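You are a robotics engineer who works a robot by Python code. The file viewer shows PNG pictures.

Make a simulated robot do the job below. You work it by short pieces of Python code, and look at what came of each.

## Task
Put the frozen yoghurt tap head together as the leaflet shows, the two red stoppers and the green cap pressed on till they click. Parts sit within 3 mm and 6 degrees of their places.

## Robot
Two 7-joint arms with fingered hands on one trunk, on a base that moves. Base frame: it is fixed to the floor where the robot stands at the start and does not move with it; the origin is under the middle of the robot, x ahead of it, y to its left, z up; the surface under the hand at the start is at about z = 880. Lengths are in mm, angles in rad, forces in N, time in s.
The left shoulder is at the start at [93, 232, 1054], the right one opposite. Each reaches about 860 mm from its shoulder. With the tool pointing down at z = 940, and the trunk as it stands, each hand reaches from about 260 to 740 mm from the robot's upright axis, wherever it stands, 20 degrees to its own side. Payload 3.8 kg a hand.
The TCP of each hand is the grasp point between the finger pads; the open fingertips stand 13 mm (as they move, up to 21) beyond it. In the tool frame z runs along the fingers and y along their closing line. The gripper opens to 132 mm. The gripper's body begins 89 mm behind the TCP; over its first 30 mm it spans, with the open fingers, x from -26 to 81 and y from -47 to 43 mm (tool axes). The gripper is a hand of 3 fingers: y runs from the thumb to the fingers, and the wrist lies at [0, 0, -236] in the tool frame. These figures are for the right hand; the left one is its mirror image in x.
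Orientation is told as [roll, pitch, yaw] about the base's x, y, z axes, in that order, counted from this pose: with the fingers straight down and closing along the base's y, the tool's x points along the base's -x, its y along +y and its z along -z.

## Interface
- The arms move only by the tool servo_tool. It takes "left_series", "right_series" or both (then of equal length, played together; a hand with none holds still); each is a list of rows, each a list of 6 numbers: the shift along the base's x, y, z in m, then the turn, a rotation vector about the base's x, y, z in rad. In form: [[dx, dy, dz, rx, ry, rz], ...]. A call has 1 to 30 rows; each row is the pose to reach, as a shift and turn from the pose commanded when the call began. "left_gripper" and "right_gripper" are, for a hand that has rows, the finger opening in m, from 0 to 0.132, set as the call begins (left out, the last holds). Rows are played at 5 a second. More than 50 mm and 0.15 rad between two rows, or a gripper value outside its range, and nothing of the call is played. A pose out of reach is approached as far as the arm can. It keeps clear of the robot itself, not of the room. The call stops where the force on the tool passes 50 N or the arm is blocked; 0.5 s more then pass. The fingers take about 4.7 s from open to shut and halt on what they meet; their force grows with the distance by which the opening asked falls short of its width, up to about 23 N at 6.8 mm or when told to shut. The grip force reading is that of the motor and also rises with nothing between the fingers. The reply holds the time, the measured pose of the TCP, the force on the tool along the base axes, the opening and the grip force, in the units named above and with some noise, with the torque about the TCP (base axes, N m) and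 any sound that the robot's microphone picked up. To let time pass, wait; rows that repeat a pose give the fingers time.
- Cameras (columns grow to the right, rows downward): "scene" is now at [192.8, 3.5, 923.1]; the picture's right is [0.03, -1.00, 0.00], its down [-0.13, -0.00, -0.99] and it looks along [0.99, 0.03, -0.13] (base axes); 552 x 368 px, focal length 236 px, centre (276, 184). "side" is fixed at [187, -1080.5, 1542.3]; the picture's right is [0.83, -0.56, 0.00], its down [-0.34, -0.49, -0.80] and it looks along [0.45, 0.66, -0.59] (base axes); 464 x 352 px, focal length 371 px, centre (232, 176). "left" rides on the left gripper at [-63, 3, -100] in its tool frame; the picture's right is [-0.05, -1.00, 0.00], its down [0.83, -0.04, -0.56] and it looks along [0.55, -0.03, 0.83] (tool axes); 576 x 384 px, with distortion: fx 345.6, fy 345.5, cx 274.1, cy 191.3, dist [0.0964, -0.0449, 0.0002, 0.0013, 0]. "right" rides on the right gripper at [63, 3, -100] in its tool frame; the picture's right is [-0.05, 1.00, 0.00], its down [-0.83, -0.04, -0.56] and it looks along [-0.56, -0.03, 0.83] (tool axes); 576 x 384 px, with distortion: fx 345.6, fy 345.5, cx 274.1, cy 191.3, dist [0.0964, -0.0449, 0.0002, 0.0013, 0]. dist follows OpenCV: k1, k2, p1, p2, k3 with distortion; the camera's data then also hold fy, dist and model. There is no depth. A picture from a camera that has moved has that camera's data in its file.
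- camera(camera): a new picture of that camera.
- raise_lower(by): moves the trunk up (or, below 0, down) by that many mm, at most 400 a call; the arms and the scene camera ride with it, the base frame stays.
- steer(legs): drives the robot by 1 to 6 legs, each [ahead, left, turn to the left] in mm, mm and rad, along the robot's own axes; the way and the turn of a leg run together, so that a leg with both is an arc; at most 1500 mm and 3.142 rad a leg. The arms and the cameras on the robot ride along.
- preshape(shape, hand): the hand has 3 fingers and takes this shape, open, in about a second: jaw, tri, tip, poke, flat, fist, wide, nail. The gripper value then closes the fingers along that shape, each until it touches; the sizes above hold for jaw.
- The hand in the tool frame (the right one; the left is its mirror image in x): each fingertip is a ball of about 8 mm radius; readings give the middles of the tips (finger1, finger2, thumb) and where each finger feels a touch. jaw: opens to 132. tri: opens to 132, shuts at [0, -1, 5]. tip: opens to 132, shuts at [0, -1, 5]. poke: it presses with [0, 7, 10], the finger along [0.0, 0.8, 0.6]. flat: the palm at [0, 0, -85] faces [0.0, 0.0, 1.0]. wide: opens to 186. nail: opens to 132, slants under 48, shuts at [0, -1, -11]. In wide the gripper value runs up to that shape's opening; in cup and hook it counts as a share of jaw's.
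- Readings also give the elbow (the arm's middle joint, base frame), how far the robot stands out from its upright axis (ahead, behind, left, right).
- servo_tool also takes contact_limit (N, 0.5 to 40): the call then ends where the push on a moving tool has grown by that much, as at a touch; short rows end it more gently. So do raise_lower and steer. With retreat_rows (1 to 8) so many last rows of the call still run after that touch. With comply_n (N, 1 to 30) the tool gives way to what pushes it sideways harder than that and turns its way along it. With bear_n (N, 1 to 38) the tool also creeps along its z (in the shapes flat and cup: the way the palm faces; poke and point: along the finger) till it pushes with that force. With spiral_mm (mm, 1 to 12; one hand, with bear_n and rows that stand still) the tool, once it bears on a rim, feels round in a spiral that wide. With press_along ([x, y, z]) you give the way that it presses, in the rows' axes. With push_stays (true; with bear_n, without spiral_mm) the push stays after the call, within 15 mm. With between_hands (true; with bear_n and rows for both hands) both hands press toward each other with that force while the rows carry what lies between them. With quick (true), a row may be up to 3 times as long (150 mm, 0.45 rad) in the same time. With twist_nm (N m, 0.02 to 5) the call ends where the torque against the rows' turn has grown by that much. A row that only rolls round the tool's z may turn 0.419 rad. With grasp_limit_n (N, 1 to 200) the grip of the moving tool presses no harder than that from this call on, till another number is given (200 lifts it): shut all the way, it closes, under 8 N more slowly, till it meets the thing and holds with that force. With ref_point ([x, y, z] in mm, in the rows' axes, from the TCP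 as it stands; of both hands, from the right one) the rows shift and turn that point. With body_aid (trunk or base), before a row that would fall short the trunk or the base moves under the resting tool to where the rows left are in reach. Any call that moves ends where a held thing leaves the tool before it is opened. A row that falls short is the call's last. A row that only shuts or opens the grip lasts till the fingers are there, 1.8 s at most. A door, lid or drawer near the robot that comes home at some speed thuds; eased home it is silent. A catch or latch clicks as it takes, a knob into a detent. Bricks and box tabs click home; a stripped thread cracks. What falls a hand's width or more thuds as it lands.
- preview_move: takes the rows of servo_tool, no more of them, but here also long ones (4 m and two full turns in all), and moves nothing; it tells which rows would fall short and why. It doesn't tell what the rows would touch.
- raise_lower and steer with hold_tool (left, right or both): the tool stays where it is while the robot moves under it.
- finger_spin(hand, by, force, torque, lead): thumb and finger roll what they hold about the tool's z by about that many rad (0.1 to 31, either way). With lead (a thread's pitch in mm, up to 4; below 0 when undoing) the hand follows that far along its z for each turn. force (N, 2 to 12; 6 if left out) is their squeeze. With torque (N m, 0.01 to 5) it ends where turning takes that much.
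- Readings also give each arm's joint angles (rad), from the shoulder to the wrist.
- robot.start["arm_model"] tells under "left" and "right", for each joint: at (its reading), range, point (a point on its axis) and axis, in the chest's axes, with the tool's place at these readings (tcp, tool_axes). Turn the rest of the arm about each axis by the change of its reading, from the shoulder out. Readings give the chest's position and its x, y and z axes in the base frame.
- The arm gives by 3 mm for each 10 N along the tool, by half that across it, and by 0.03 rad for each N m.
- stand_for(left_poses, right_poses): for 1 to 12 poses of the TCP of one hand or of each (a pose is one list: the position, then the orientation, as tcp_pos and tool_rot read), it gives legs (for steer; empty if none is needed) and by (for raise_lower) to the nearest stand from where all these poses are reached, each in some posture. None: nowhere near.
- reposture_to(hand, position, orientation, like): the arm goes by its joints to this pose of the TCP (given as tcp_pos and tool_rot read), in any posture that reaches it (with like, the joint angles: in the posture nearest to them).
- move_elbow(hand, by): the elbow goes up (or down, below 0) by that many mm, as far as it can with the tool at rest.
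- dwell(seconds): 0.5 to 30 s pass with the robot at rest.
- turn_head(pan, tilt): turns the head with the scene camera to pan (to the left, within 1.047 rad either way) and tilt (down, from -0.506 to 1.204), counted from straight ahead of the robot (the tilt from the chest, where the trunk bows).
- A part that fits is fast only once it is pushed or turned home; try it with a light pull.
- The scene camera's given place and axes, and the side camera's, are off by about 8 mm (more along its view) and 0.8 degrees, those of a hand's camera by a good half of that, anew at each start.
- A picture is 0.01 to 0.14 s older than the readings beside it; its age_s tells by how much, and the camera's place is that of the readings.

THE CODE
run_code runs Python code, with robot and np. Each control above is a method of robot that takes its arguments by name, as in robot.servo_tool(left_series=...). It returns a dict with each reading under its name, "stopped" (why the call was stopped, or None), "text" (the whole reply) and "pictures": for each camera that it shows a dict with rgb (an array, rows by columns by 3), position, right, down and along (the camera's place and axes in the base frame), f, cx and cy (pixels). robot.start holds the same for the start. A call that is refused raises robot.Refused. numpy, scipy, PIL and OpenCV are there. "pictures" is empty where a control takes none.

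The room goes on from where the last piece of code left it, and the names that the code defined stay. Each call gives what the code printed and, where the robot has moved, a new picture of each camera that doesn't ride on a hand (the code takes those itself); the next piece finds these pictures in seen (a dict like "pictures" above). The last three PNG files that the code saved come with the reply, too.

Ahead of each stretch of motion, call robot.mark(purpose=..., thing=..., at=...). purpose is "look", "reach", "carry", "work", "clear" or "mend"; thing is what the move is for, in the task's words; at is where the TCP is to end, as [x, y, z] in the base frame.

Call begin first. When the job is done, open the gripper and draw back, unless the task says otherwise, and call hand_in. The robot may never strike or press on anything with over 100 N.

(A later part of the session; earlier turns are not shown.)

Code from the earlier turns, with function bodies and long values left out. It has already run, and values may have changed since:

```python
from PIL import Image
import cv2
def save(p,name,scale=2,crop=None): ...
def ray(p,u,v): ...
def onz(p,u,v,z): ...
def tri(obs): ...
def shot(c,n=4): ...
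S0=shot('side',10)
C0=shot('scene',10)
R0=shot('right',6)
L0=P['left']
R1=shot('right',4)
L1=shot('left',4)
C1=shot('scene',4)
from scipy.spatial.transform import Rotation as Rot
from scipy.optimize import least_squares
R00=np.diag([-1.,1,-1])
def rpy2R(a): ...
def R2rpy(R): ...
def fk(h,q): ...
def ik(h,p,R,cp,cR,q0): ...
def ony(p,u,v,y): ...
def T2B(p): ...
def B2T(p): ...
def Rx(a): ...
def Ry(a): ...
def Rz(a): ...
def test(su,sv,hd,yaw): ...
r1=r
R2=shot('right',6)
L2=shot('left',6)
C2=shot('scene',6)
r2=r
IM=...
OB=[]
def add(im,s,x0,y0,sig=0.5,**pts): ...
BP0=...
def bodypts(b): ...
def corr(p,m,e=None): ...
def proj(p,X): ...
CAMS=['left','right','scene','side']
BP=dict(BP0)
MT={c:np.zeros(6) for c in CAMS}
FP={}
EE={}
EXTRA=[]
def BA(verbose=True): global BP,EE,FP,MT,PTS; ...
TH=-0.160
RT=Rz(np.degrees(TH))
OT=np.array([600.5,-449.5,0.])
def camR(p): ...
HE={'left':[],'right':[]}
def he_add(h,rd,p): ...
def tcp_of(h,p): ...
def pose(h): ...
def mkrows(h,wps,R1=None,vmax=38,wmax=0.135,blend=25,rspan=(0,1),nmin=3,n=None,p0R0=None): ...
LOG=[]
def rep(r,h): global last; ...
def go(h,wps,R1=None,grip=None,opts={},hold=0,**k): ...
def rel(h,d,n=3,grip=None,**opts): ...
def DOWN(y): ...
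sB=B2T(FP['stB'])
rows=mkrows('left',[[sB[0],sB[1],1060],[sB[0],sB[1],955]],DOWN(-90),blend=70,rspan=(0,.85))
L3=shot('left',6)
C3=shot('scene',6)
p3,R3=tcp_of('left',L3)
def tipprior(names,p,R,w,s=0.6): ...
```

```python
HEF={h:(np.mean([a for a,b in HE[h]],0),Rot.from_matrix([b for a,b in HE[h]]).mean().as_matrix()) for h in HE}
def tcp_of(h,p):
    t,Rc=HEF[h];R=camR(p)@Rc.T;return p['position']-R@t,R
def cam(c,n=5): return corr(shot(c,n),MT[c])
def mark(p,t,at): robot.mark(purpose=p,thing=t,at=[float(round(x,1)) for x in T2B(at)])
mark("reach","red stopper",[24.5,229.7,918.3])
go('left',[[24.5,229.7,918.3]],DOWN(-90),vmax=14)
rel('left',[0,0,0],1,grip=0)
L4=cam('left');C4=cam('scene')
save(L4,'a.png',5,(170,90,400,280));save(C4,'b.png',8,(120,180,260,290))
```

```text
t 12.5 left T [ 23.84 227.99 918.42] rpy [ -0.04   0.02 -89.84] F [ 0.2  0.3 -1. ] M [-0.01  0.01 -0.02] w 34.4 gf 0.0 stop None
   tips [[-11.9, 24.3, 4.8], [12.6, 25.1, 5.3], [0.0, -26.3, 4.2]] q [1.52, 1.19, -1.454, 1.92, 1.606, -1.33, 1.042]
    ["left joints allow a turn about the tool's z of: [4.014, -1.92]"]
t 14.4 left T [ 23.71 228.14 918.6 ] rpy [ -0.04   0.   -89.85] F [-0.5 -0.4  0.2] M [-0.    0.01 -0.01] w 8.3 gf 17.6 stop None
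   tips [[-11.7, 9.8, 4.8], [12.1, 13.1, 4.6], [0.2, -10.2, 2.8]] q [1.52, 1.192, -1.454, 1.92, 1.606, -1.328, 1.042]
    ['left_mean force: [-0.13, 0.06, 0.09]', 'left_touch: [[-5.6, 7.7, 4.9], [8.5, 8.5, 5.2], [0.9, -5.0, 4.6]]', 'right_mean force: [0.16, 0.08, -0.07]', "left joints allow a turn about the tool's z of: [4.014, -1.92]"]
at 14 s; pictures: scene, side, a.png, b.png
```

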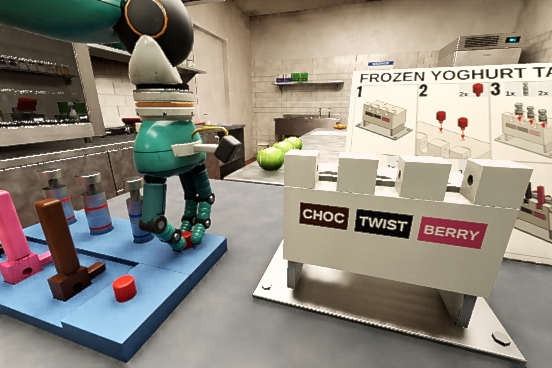

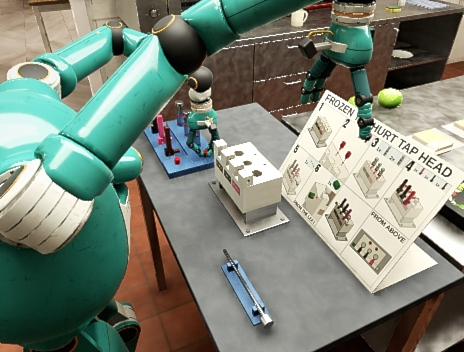

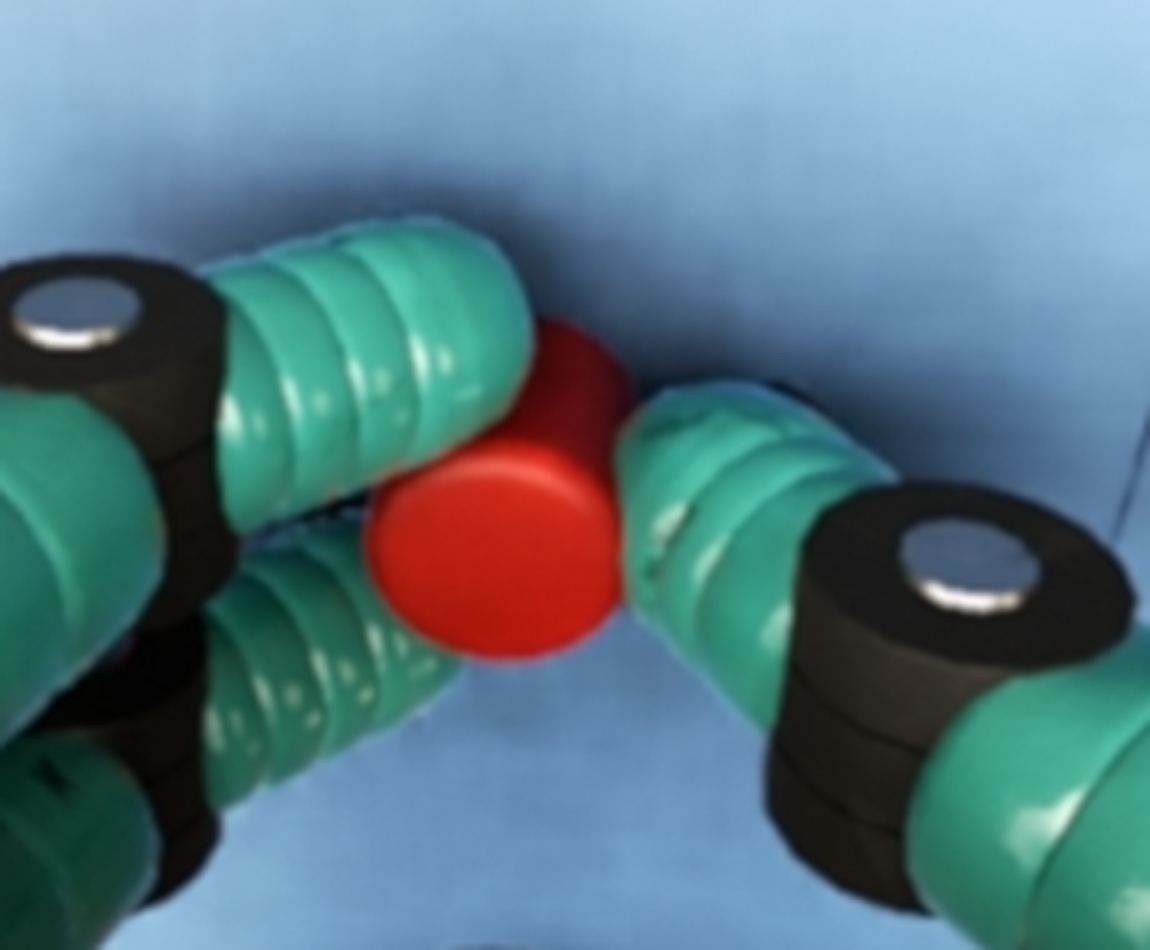

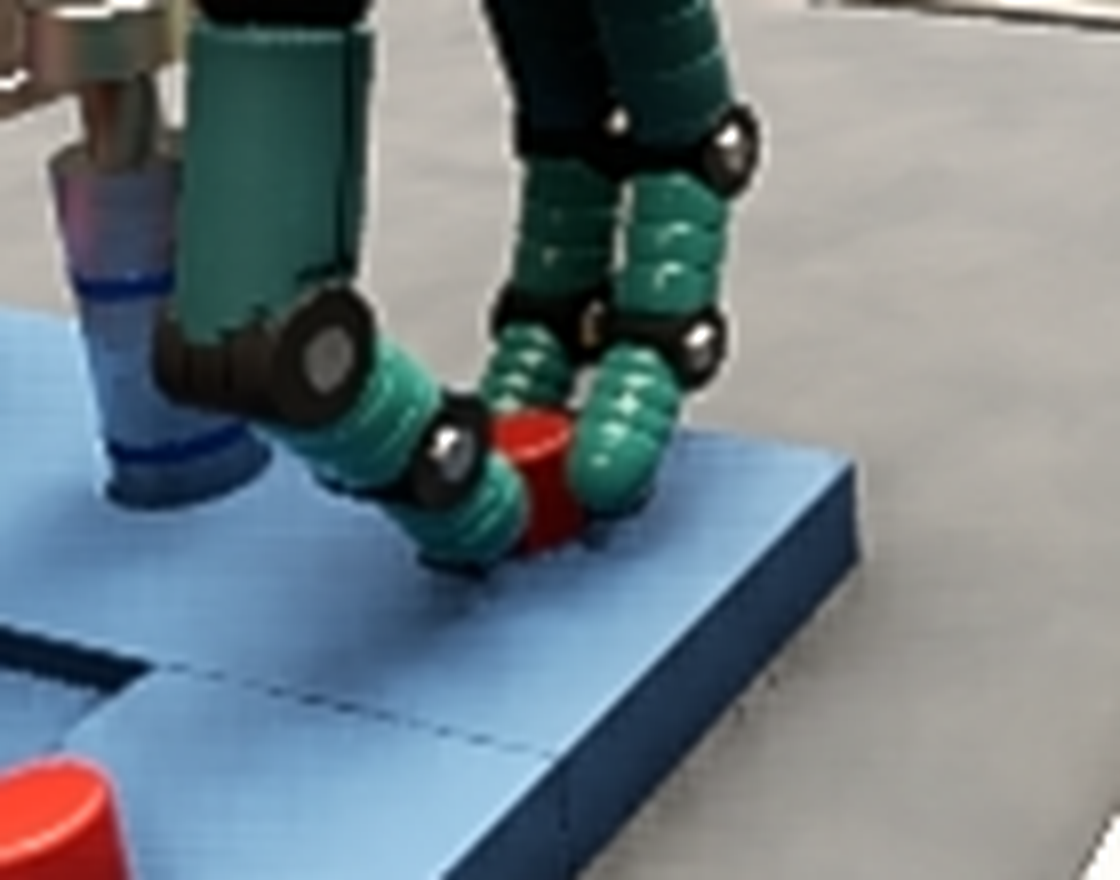

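```python
from scipy.spatial import ConvexHull
def redness(a): a=a.astype(float);return (a[...,0]-np.maximum(a[...,1],a[...,2]))/(a.sum(-1)+30)
def contour(p,near,rad,fn=redness,thr=0.2,up=4):
    u,v=proj(p,near)[0];H,W=p['rgb'].shape[:2]
    x0,x1,y0,y1=int(max(0,u-rad)),int(min(W,u+rad)),int(max(0,v-rad)),int(min(H,v+rad))
    a=cv2.resize(p['rgb'][y0:y1,x0:x1].astype(np.float32),None,fx=up,fy=up,interpolation=cv2.INTER_CUBIC).clip(0,255)
    m=(fn(a)>thr).astype(np.uint8);cs,_=cv2.findContours(m,cv2.RETR_EXTERNAL,cv2.CHAIN_APPROX_NONE)
    c=max(cs,key=cv2.contourArea)[:,0,:].astype(float)
    hull=cv2.convexHull(c.astype(np.float32))
    keep=np.array([cv2.pointPolygonTest(hull,(float(x),float(y)),True)<1.5 for x,y in c])
    return ((c+.5)/up+[x0,y0])[::3],keep[::3]
def cylpts(r,h,rr=1.2,n=48):
    a=np.linspace(0,2*np.pi,n,endpoint=False);o=[]
    for t in np.linspace(0,np.pi/2,4):
        for z in (-rr+rr*np.sin(t),-h+rr-rr*np.sin(t)):
            q=r-rr+rr*np.cos(t);o.append(np.c_[q*np.cos(a),q*np.sin(a),np.full(n,z)])
    return np.concatenate(o)
def sdist(uv,c):
    e=ConvexHull(uv).equations;return (c@e[:,:2].T+e[:,2]).max(1)
def overlay(p,name,polys=[],dots=[],s=6,crop=None,pad=20):
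    if crop is None:
        al=np.concatenate(list(polys)+list(dots));H,W=p['rgb'].shape[:2]
        crop=(int(max(0,al[:,0].min()-pad)),int(max(0,al[:,1].min()-pad)),int(min(W,al[:,0].max()+pad)),int(min(H,al[:,1].max()+pad)))
    a=p['rgb'][crop[1]:crop[3],crop[0]:crop[2]].astype(np.float32);s=min(s,1400/a.shape[1],1100/a.shape[0])
    a=np.ascontiguousarray(cv2.resize(a,None,fx=s,fy=s,interpolation=cv2.INTER_CUBIC).clip(0,255).astype(np.uint8))
    for q in polys: cv2.polylines(a,[np.round(((q-crop[:2])*s-.5)*16).astype(np.int32)],True,(255,200,0),1,cv2.LINE_AA,4)
    for q in dots:
        for x,y in (q-crop[:2])*s-.5: cv2.circle(a,(int(round(x)),int(round(y))),1,(0,0,255),-1)
    Image.fromarray(a).save(name);return crop,s
def hullpoly(uv): return uv[ConvexHull(uv).vertices]
def TB(X): return np.array(X,float)@RT.T+OT
L3c=corr(L3,MT['left']);C3c=corr(C3,MT['scene'])
for n in ['stA','stB']:
    cs=[(p,contour(p,FP[n]-[0,0,8],rad)[0]) for p,rad in((L3c,50),(C3c,22))]
    f=lambda x:np.concatenate([sdist(proj(p,TB(cylpts(x[3],x[4])+x[:3])),c) for p,c in cs])
    s=least_squares(f,np.r_[B2T(FP[n]),8.5,17],loss='soft_l1',f_scale=.5);print(n,s.x,s.fun.std())
SR,SH=s.x[3:]
def fitcyl(views,x0,r,h,R0=np.eye(3),fn=redness,thr=.2,names='abc',zprior=None):
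    M=cylpts(r,h);cs=[]
    for p,rad in views:
        c,k=contour(p,T2B(np.array(x0)+R0@[0,0,-h/2]),rad,fn,thr);cs.append((p,c,k))
    def X(x): return TB(M@(R0@Rx(x[3])@Ry(x[4])).T+x[:3])
    def f(x):
        o=[]
        for p,c,k in cs:
            d=sdist(proj(p,X(x)),c);o.append(np.where(k|(d>0),d,0))
        o.append((x[:3]-x0)*np.array(zprior or [.1,.1,.1]));return np.concatenate(o)
    s=least_squares(f,np.r_[x0,0,0],loss='soft_l1',f_scale=.5)
    s=least_squares(f,s.x,loss='cauchy',f_scale=.4)
    for (p,c,k),n in zip(cs,names): overlay(p,n+'.png',[hullpoly(proj(p,X(s.x))),proj(p,X(s.x)[6*48:7*48])],[c[k]],s=10)
    return s.x[:3],(R0@Rx(s.x[3])@Ry(s.x[4]))[:,2]
top,ax=fitcyl([(L4,60),(C4,16)],[26.5,229.7,920],SR,SH,zprior=[.1,.1,3]);print(top,ax,np.degrees(np.arccos(ax[2])))
```

```text
stA [-63.701 230.272 921.051   8.427  18.306] 0.40069095272128286
stB [ 26.416 230.261 920.645   8.637  17.28 ] 0.4786763471946594
[ 27.845 229.465 922.323] [0.076 0.078 0.994] 6.256216052923257
at 14 s; pictures: a.png, b.png
```

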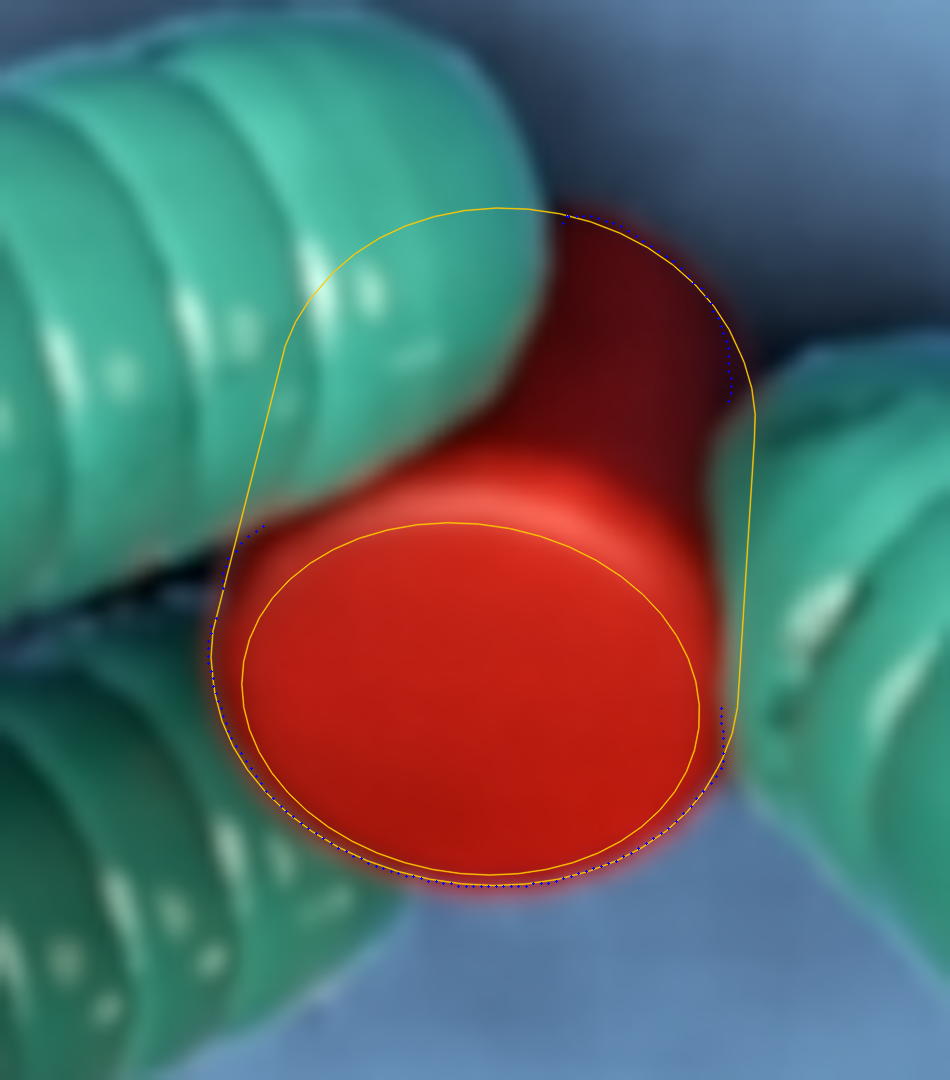

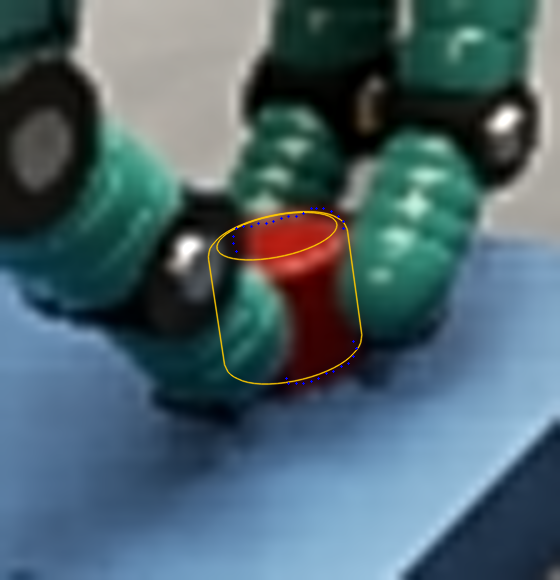

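```python
h0,h1=B2T(PTS['h0']),B2T(PTS['h1']);print(h0,h1)
mark("carry","red stopper",[h1[0]-2,h1[1],1026])
go('left',[[23.8,228.2,1075],[h1[0]-2,h1[1],1063]],Ry(-4)@DOWN(-90),blend=80,rspan=(.2,1))
L5=cam('left');C5=cam('scene');R5=cam('right')
save(L5,'a.png',2.4);save(C5,'b.png',10,(320,90,440,190));save(R5,'c.png',2)
```

```text
[  93.387   24.56  1010.787] [  93.328  -25.549 1010.787]
t 17.6 left T [  93.13  -26.82 1062.99] rpy [  3.88  -0.2  -90.05] F [0.9 0.3 0.4] M [ 0.   -0.01 -0.02] w 8.0 gf 23.0 stop None
   tips [[-12.4, 9.7, 3.6], [12.1, 13.1, 4.6], [0.2, -10.2, 2.8]] q [1.93, 0.51, -1.374, 1.283, 1.78, -1.562, 1.173]
    ['left_touch: [[-6.7, 7.4, 4.4], [8.2, 10.0, 5.5], [1.1, -5.2, 3.5]]', "left joints allow a turn about the tool's z of: [4.189, -1.92]"]
at 18 s; pictures: scene, side, a.png, b.png, c.png
```

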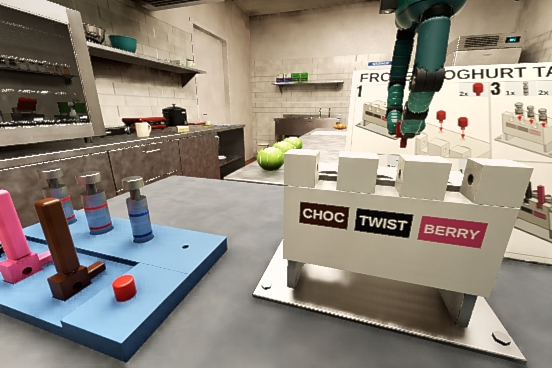

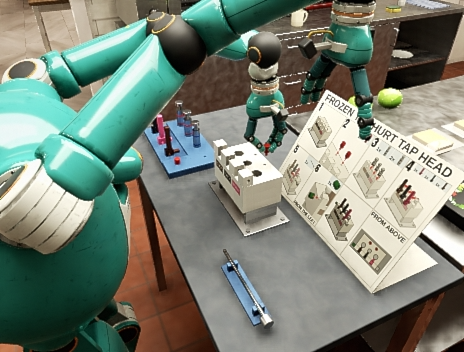

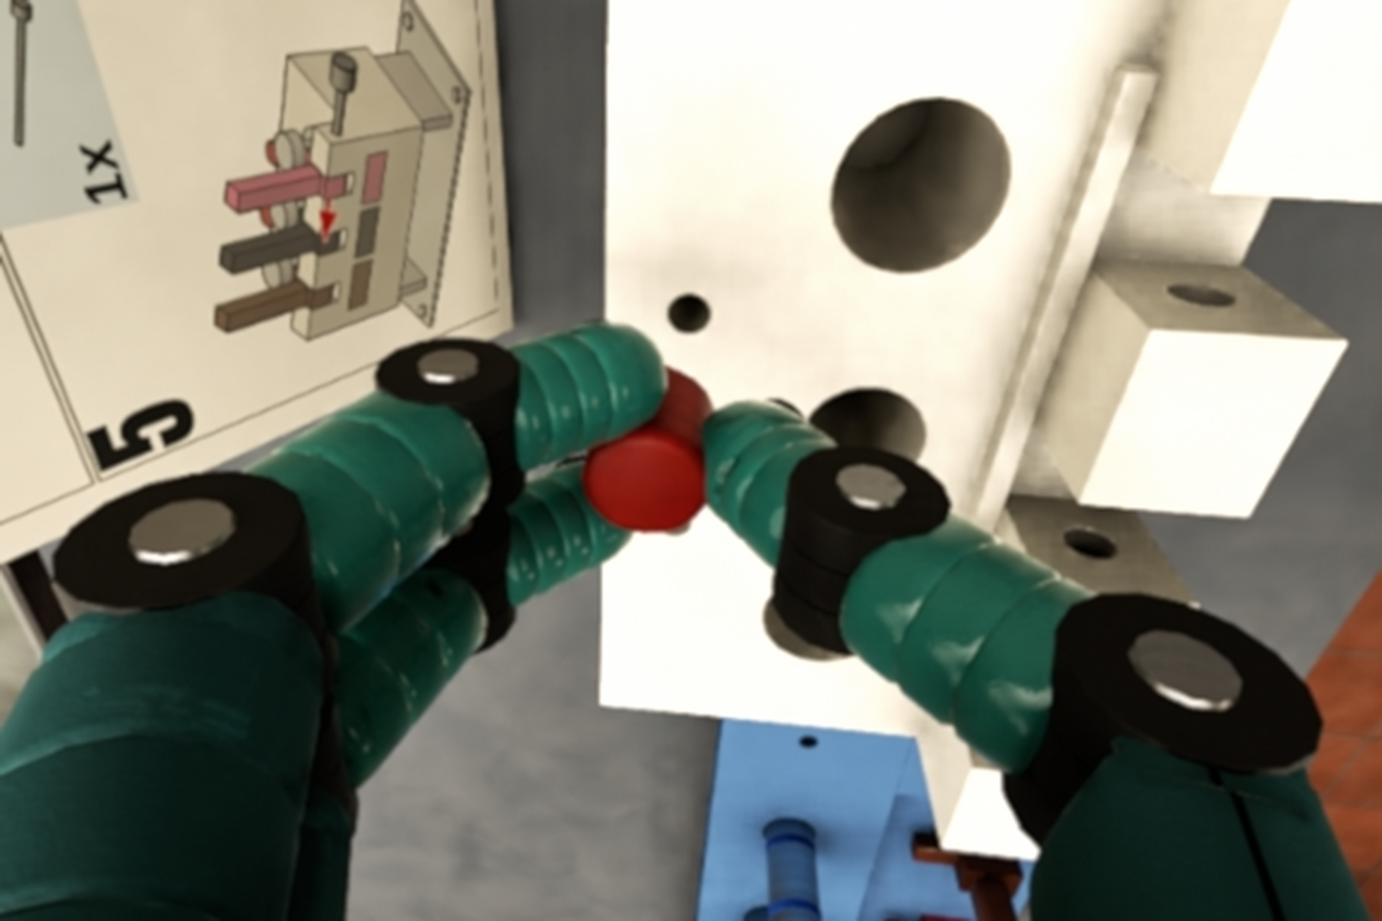

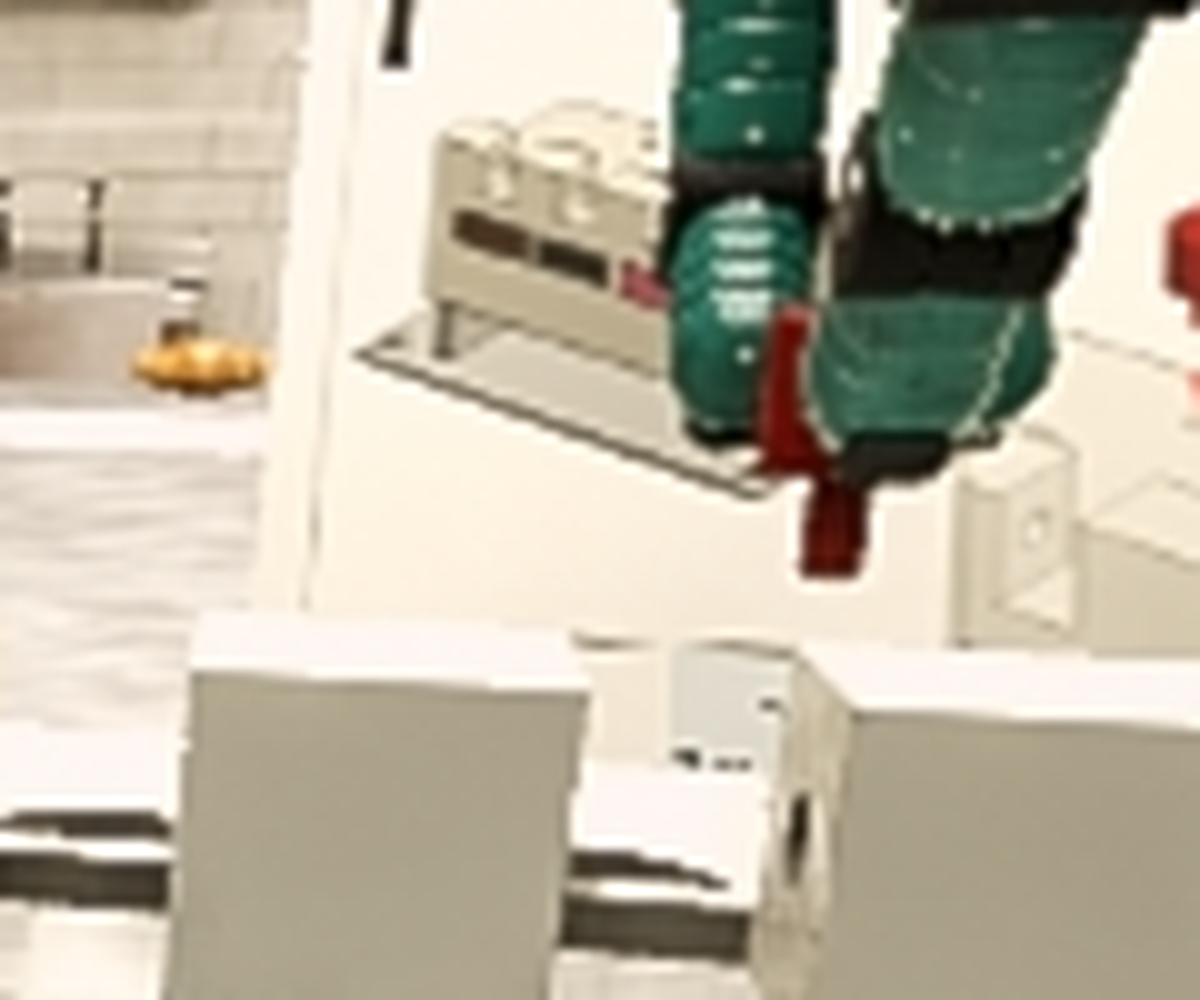

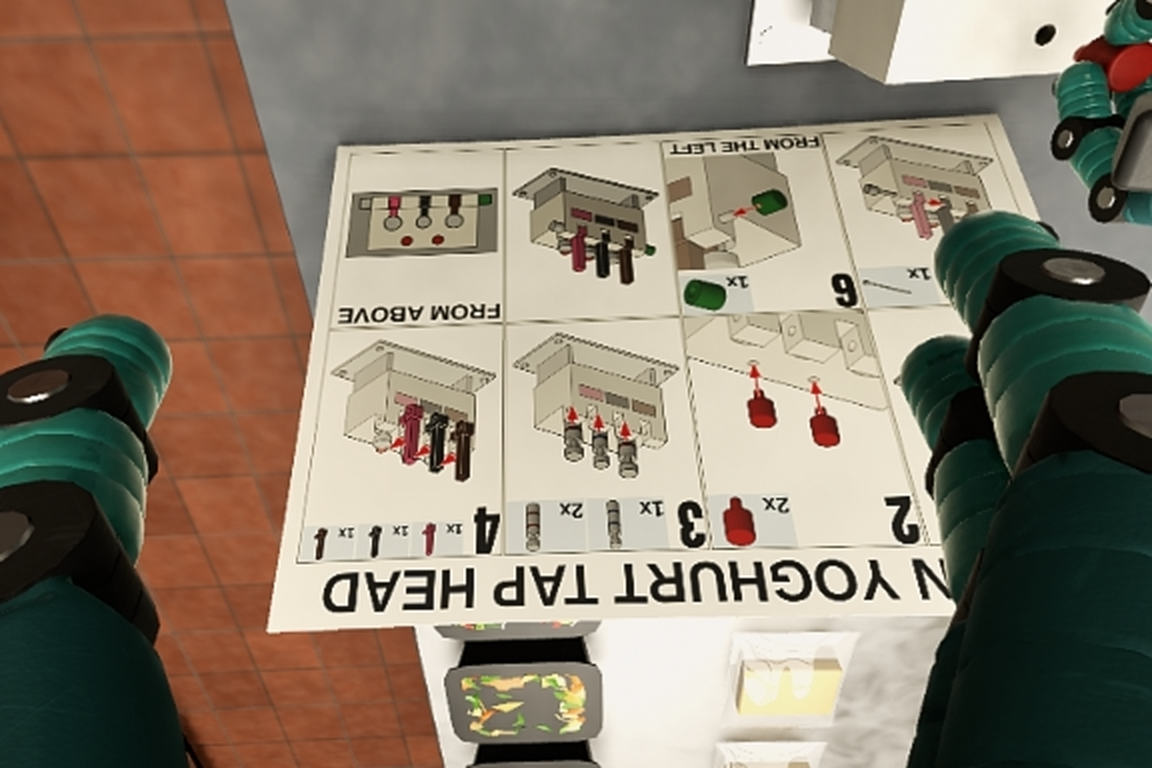

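```python
def cam(c,n=5):
    raw=shot(c,n);q=corr(raw,MT[c]);q['raw']=raw;return q
L5=cam('left');IM['L5']=(L5['raw'],'left')
add('L5',2.4,0,0,h1=(689,313),tBL=(599,705),eF5=(1346,341),eB5=(1149,329),eF4=(1249,517),eB4=(1080,502),eB6=(1211,191),eh5=(1201,294),eh3=(1090,543),ef5=(1243,265),b2=(920.5,188))
BA(False);print(BP,MT,EE['L5'])
L5=corr(L5['raw'],MT['left'],EE['L5']);C5=cam('scene');R5=cam('right')
def bodyover(p,name,s=5,crop=None):
    ls=[['tFL','tFR','bFR','bFL'],['tFL','tBL','tBR','tFR']]+[[f'eF{i}',f'eF{i+1}',f'eB{i+1}',f'eB{i}'] for i in(0,2,4,6)]+[[f'l{i}{c}' for c in 'abcd'] for i in range(3)]
    overlay(p,name,[proj(p,np.concatenate([np.linspace(PTS[a],PTS[b],8) for a,b in zip(l,l[1:]+l[:1])])) for l in ls],s=s,crop=crop)
h0,h1=B2T(PTS['h0']),B2T(PTS['h1']);print(h0,h1,B2T(onz(L5,689/2.4,313/2.4,BP['oz'])),B2T(onz(R5,1045/2,35/2,BP['oz'])))
top,ax=fitcyl([(L5,60)],[97,-25.5,1066.5],SR,SH,zprior=[.1,.1,3]);print(top,ax,np.degrees(np.arccos(ax[2])),top-ax*30)
o,d=ray(C5,320+83,90+57.6);o=B2T(o);d=d@RT;print(o+d*(96-o[0])/d[0],o)
save(R5,'b.png',14,(500,0,576,60));bodyover(C5,'c.png')
```

```text
{'ox': np.float64(601.4720549840998), 'oy': np.float64(-450.41453550139954), 'oz': np.float64(1010.8827621210565), 'yaw': np.float64(-0.16113484802147476), 'W': np.float64(88.06477120871622), 'D': np.float64(108.19397962667432), 'H': np.float64(79.2904816911411), 'eh': np.float64(29.614575575820904), 'ed': np.float64(25.89012546191817), 'pit': np.float64(50.150814920957124), 'sw': np.float64(9.586270982649719), 'ba': np.float64(55.16834196033439), 'ha': np.float64(92.33068089537649), 'hb': np.float64(25.085708932248323), 'ra': np.float64(13.161341156393037), 'rz': np.float64(15.389352351203524), 'pf': np.float64(-9.455426321120266), 'pb': np.float64(119.38578800873505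), 'pw': np.float64(119.2149932881672), 'pz': np.float64(-125.38652748663601), 'lw': np.float64(22.016511324177188), 'lt': np.float64(-14.133185855564925), 'lb': np.float64(-35.808144192341324)} {'left': array([ -0.978,  -4.504,   3.477,  -3.648, -12.317,  -1.892]), 'right': array([-0.221,  0.548, -1.057, -1.772,  8.264,  3.645]), 'scene': array([-1.468,  3.306, -1.494, -8.393,  2.301,  0.706]), 'side': array([ 0.834,  1.246, -2.948,  3.644, -2.58 ,  5.714])} [ 0.17   0.316  0.26  -0.186  0.115 -0.209]
[  93.464   24.233 1010.883] [  93.407  -25.938 1010.883] [  93.416  -25.94  1010.883] [  93.151  -26.2   1010.883]
[  96.716  -23.901 1066.449] [-0.006  0.124  0.992] 7.15873739203121 [  96.882  -27.636 1036.683]
[  96.     -25.623 1036.94 ] [-200.056   32.043 1078.988]
at 18 s; pictures: a.png, b.png, c.png
```

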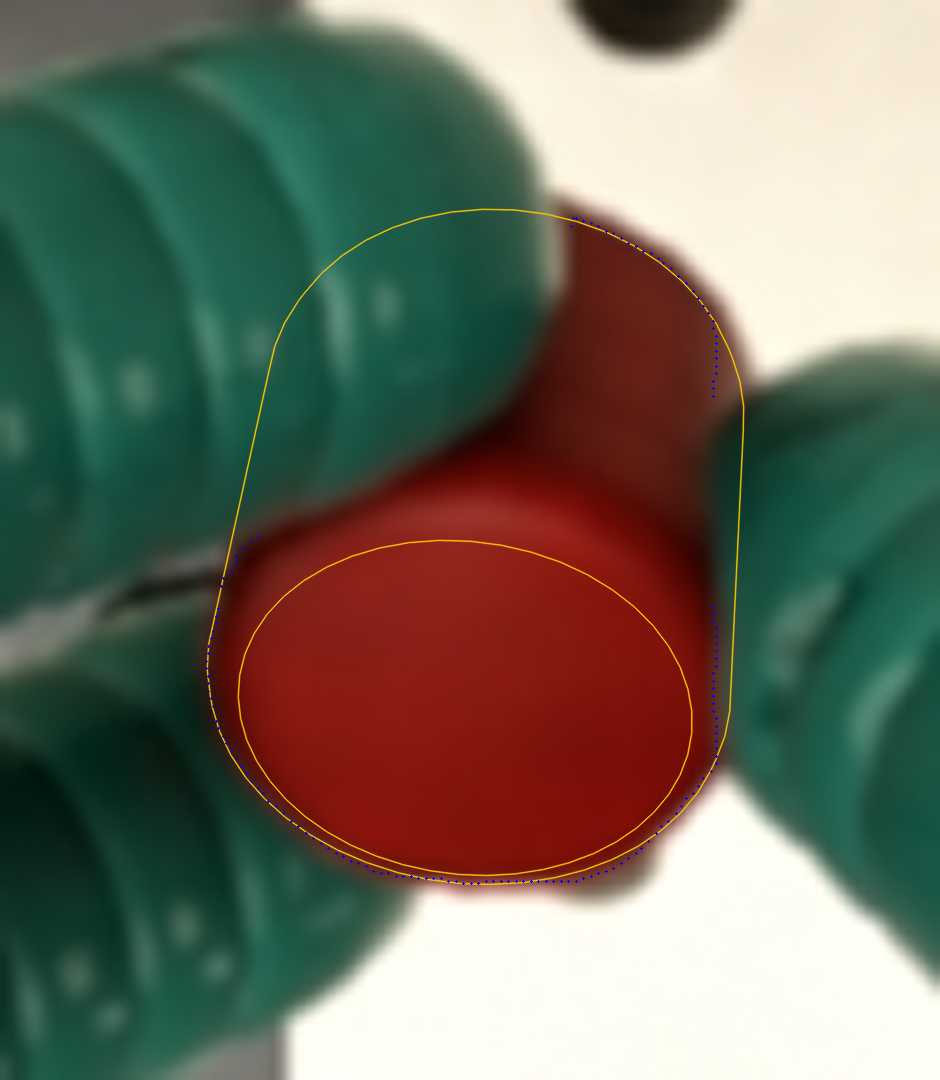

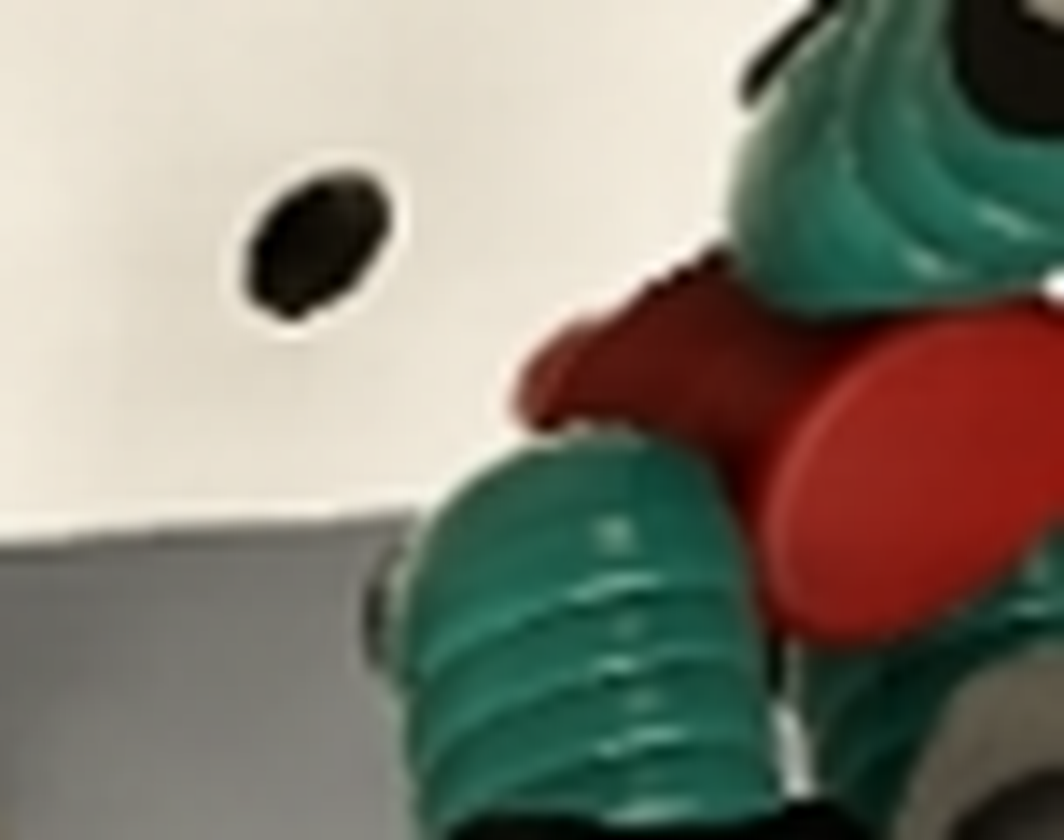

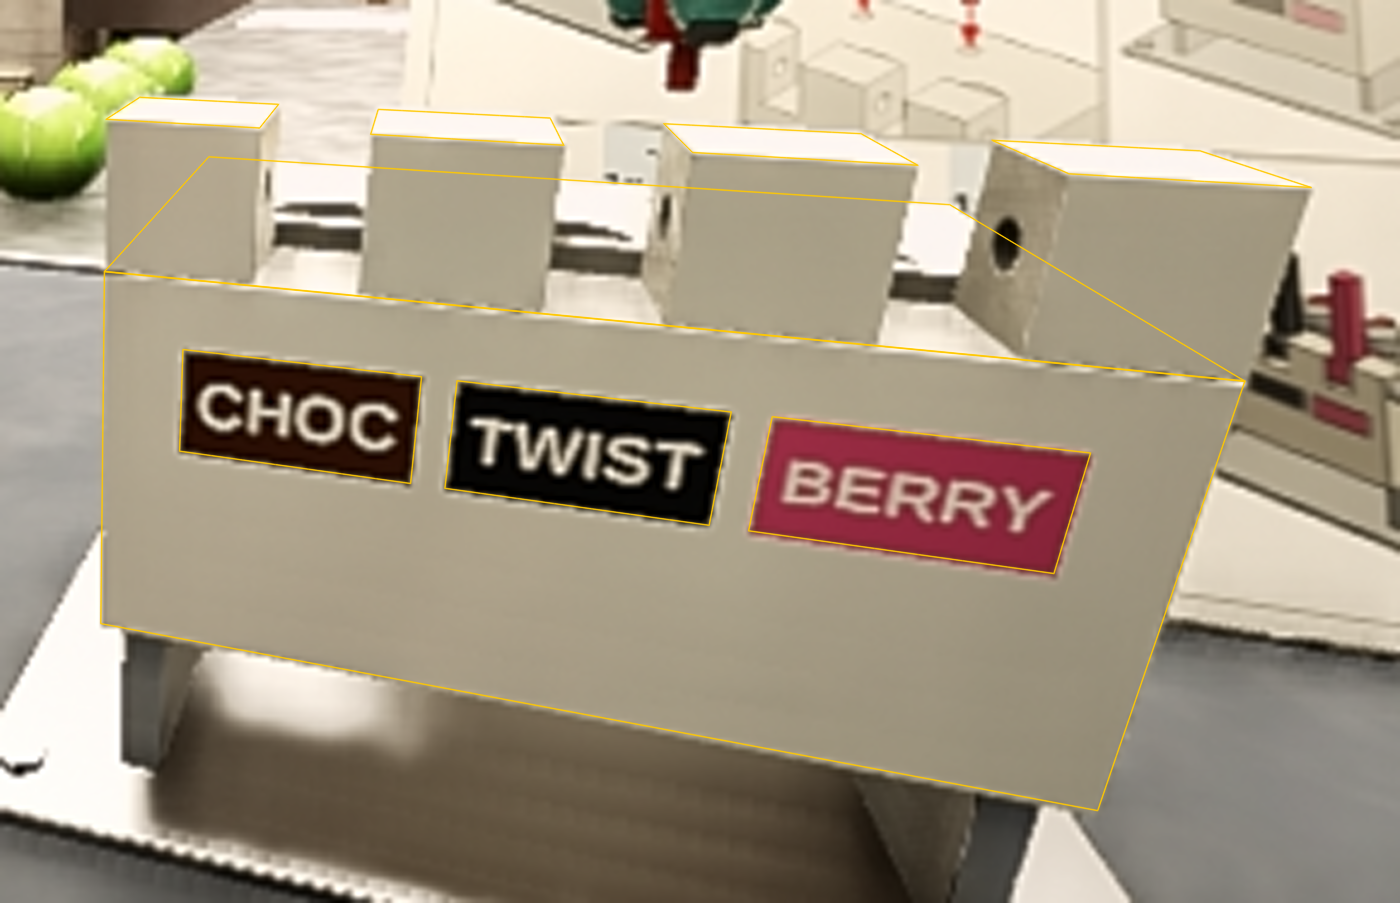

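```python
def stopover(views,top,R=np.eye(3)):
    for p,n in zip(views,'abc'):
        A=TB(cylpts(8.75,18,1.5)@R.T+top);B=TB((cylpts(3.5,12,.3)-[0,0,18])@R.T+top)
        overlay(p,n+'.png',[hullpoly(proj(p,A)),hullpoly(proj(p,B)),proj(p,A[6*48:7*48])],s=14 if p is not views[0] else 9,pad=10)
stopover([L5,C5,R5],np.array([96.7,-25.2,1067.2]),Rx(-1))
```

```text
at 18 s; pictures: a.png, b.png, c.png
```

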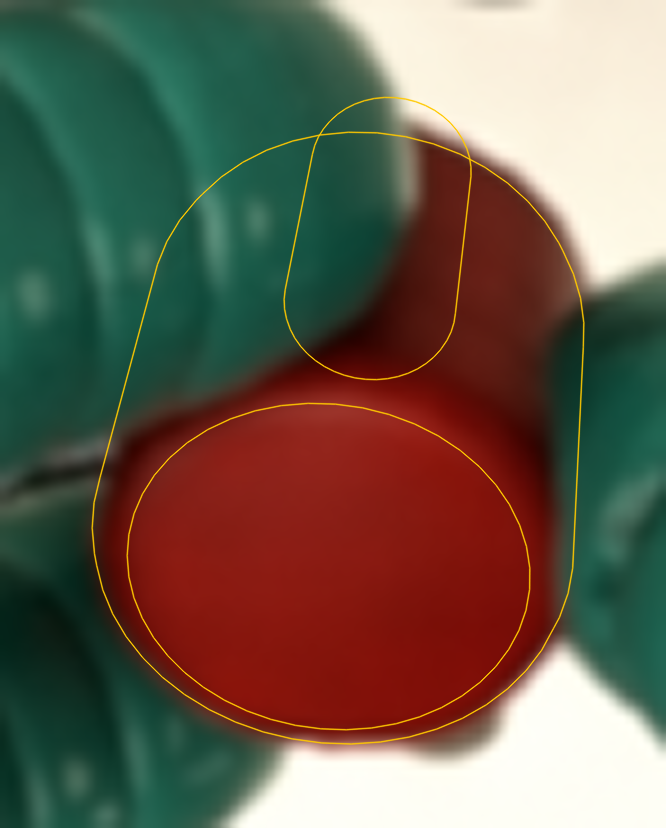

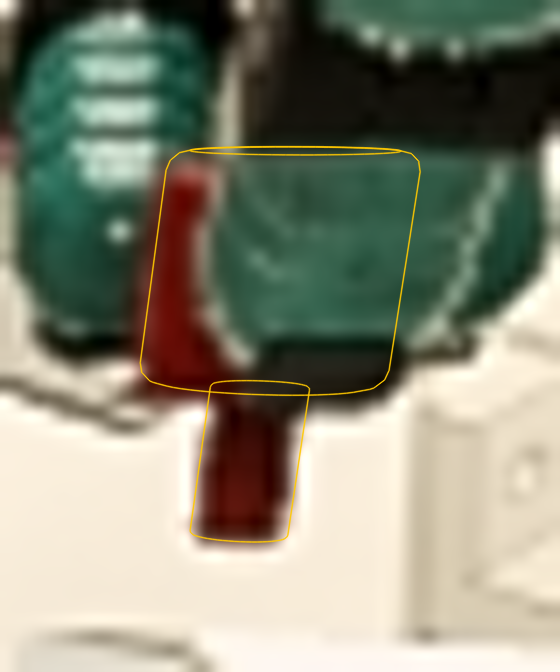

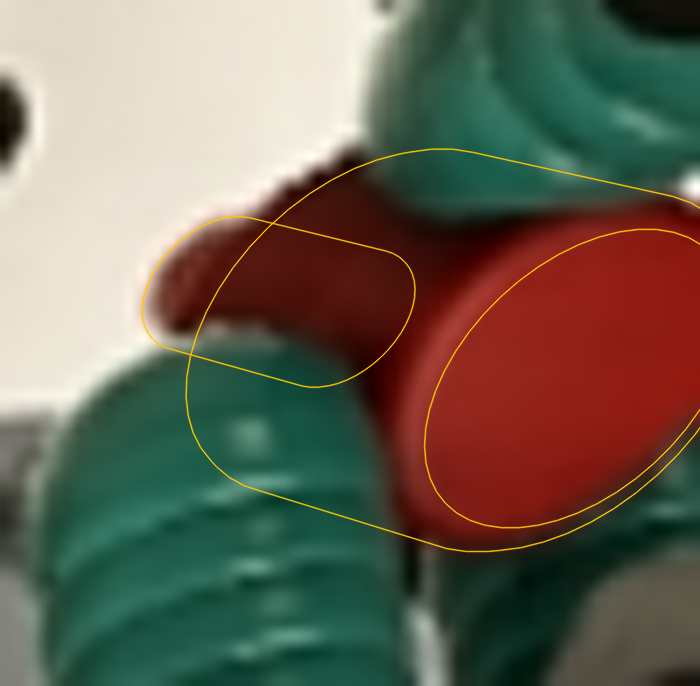

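```python
go('left',[[89.9,-27.1,1039.5]],vmax=10)
L6=cam('left');print(B2T(L6['position']))
save(L6,'a.png',6,(200,100,380,260))
```

```text
t 18.7 left T [  87.22  -26.23 1039.6 ] rpy [  3.92  -0.29 -90.07] F [-0.3 -0.4  0.4] M [-0.03  0.02 -0.02] w 8.0 gf 23.3 stop None
   tips [[-12.4, 9.7, 3.6], [12.1, 13.1, 4.6], [0.2, -10.2, 2.8]] q [1.894, 0.511, -1.386, 1.328, 1.751, -1.525, 1.203]
    ['left_touch: [[-7.8, 6.9, 3.8], [7.9, 9.2, 5.1], [0.9, -5.1, 3.5]]', "left joints allow a turn about the tool's z of: [4.189, -2.269]"]
[  84.941  -89.913 1134.502]
at 19 s; pictures: scene, side, a.png
```

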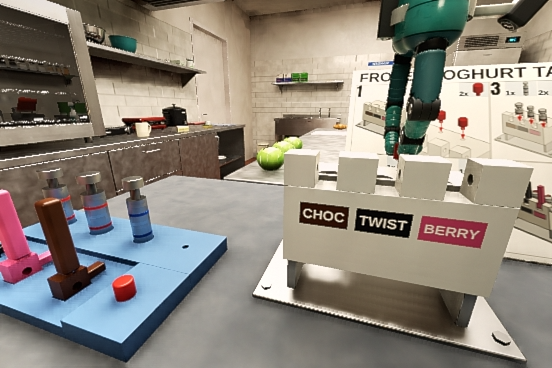

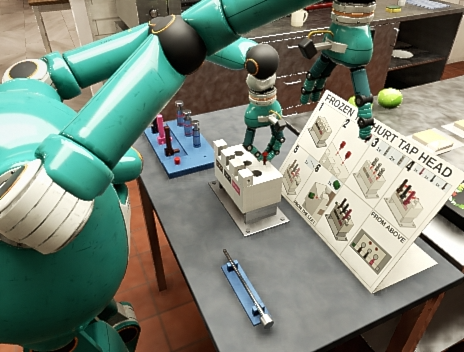

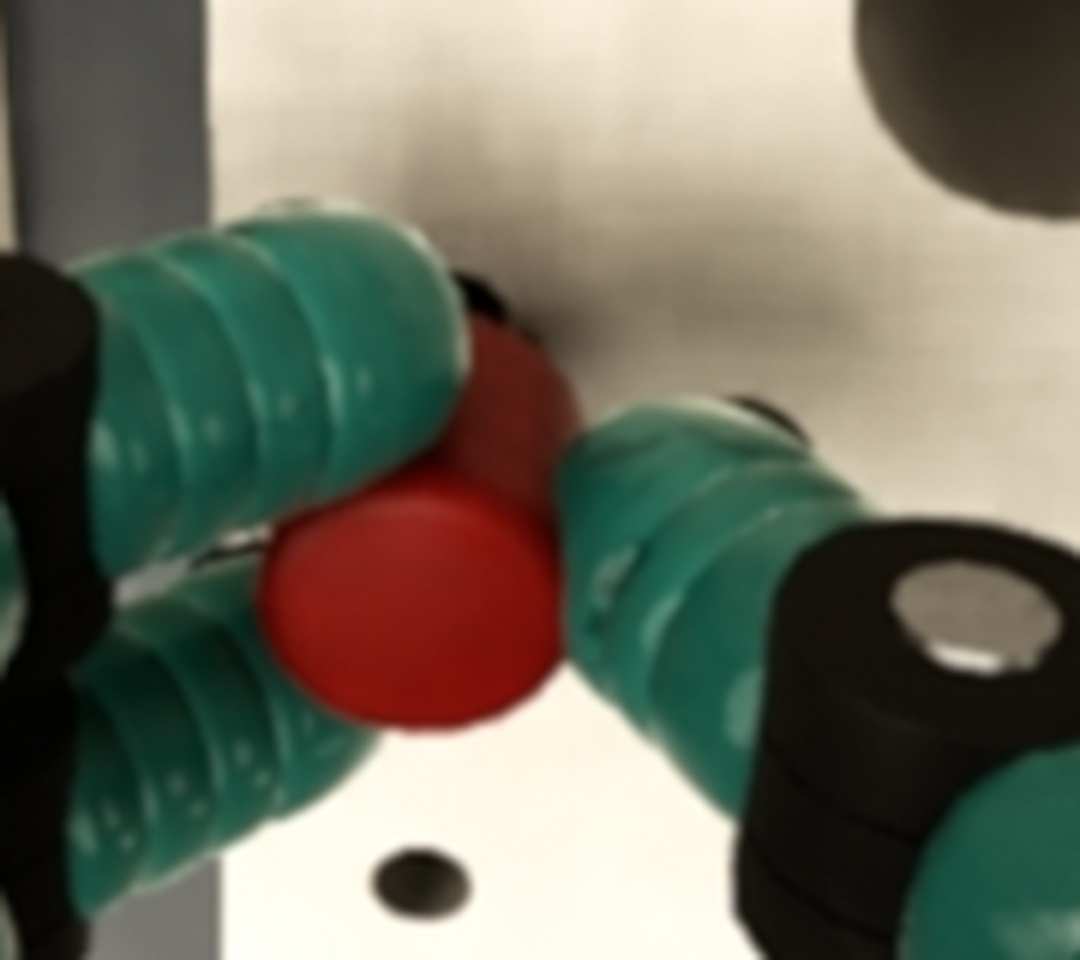

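```python
for q in LOG: print(q['time'],B2T(q['left_tcp_pos']),B2T(q['right_tcp_pos']),q['robot x, y, heading'],q['chest position'])
print(B2T(onz(L6,421/6+200,884/6+100,BP['oz'])),h0, B2T(onz(L6,211/6+200,100/6+100,BP['oz'])),B2T(PTS['tBL']))
C6=cam('scene');R6=cam('right')
for c in [corr(C2,MT['scene']),C3c,C4,C5,C6]: print(B2T(c['position']),c['along'])
for c in [corr(R2,MT['right']),R5,R6]: print(B2T(c['position']),c['along'])
def shift(a,b,box):
    g=lambda p:p['rgb'][box[1]:box[3],box[0]:box[2]].mean(-1).astype(np.float32)
    return cv2.findTransformECC(g(a),g(b),np.eye(2,3,dtype=np.float32),cv2.MOTION_TRANSLATION)[1][:,2]
for c in [C3c,C4,C5,C6]: print(shift(C2,c,(290,195,500,260)),proj(c,PTS['l1a'])-proj(corr(C2,MT['scene']),PTS['l1a']))
save(R6,'b.png',14,(500,0,576,60))
```

```text
11.5 [ 25.565 230.112 954.7  ] [  96.287 -243.267 1251.   ] [200.4, -385.6, -0.154] [186.5, -382.6, 1181.2]
12.5 [ 24.41  229.115 917.2  ] [  96.287 -243.267 1251.   ] [200.4, -385.6, -0.154] [186.6, -382.6, 1181.2]
14.4 [ 24.279 229.297 917.4  ] [  96.303 -243.366 1251.   ] [200.4, -385.6, -0.154] [186.5, -382.6, 1181.2]
17.6 [  92.328  -25.415 1063.1  ] [  96.303 -243.366 1251.1  ] [200.4, -385.6, -0.154] [186.9, -382.8, 1180.9]
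18.7 [  88.434  -25.132 1039.6  ] [  96.303 -243.366 1251.   ] [200.4, -385.6, -0.154] [186.9, -382.7, 1180.9]
[  91.381   24.836 1010.883] [  93.464   24.233 1010.883] [ 107.269  -39.97  1010.883] [ 109.399   87.194 1010.883]
[-199.973   32.158 1079.088] [ 0.943  0.135 -0.305]
[-199.83    32.497 1079.597] [ 0.943  0.135 -0.306]
[-199.928   32.481 1079.597] [ 0.943  0.135 -0.306]
[-200.056   32.043 1078.988] [ 0.943  0.135 -0.305]
[-199.973   32.157 1078.888] [ 0.943  0.135 -0.305]
[  33.687 -240.594 1352.483] [ 0.547 -0.107 -0.83 ]
[  33.604 -240.709 1352.583] [ 0.548 -0.108 -0.83 ]
[  33.703 -240.693 1352.483] [ 0.548 -0.107 -0.83 ]
[0.172 0.497] [[0.316 0.583]]
[0.166 0.475] [[0.294 0.537]]
[ 0.231 -0.174] [[-0.095 -0.165]]
[ 0.219 -0.181] [[ 0.051 -0.213]]
at 19 s; pictures: b.png
```

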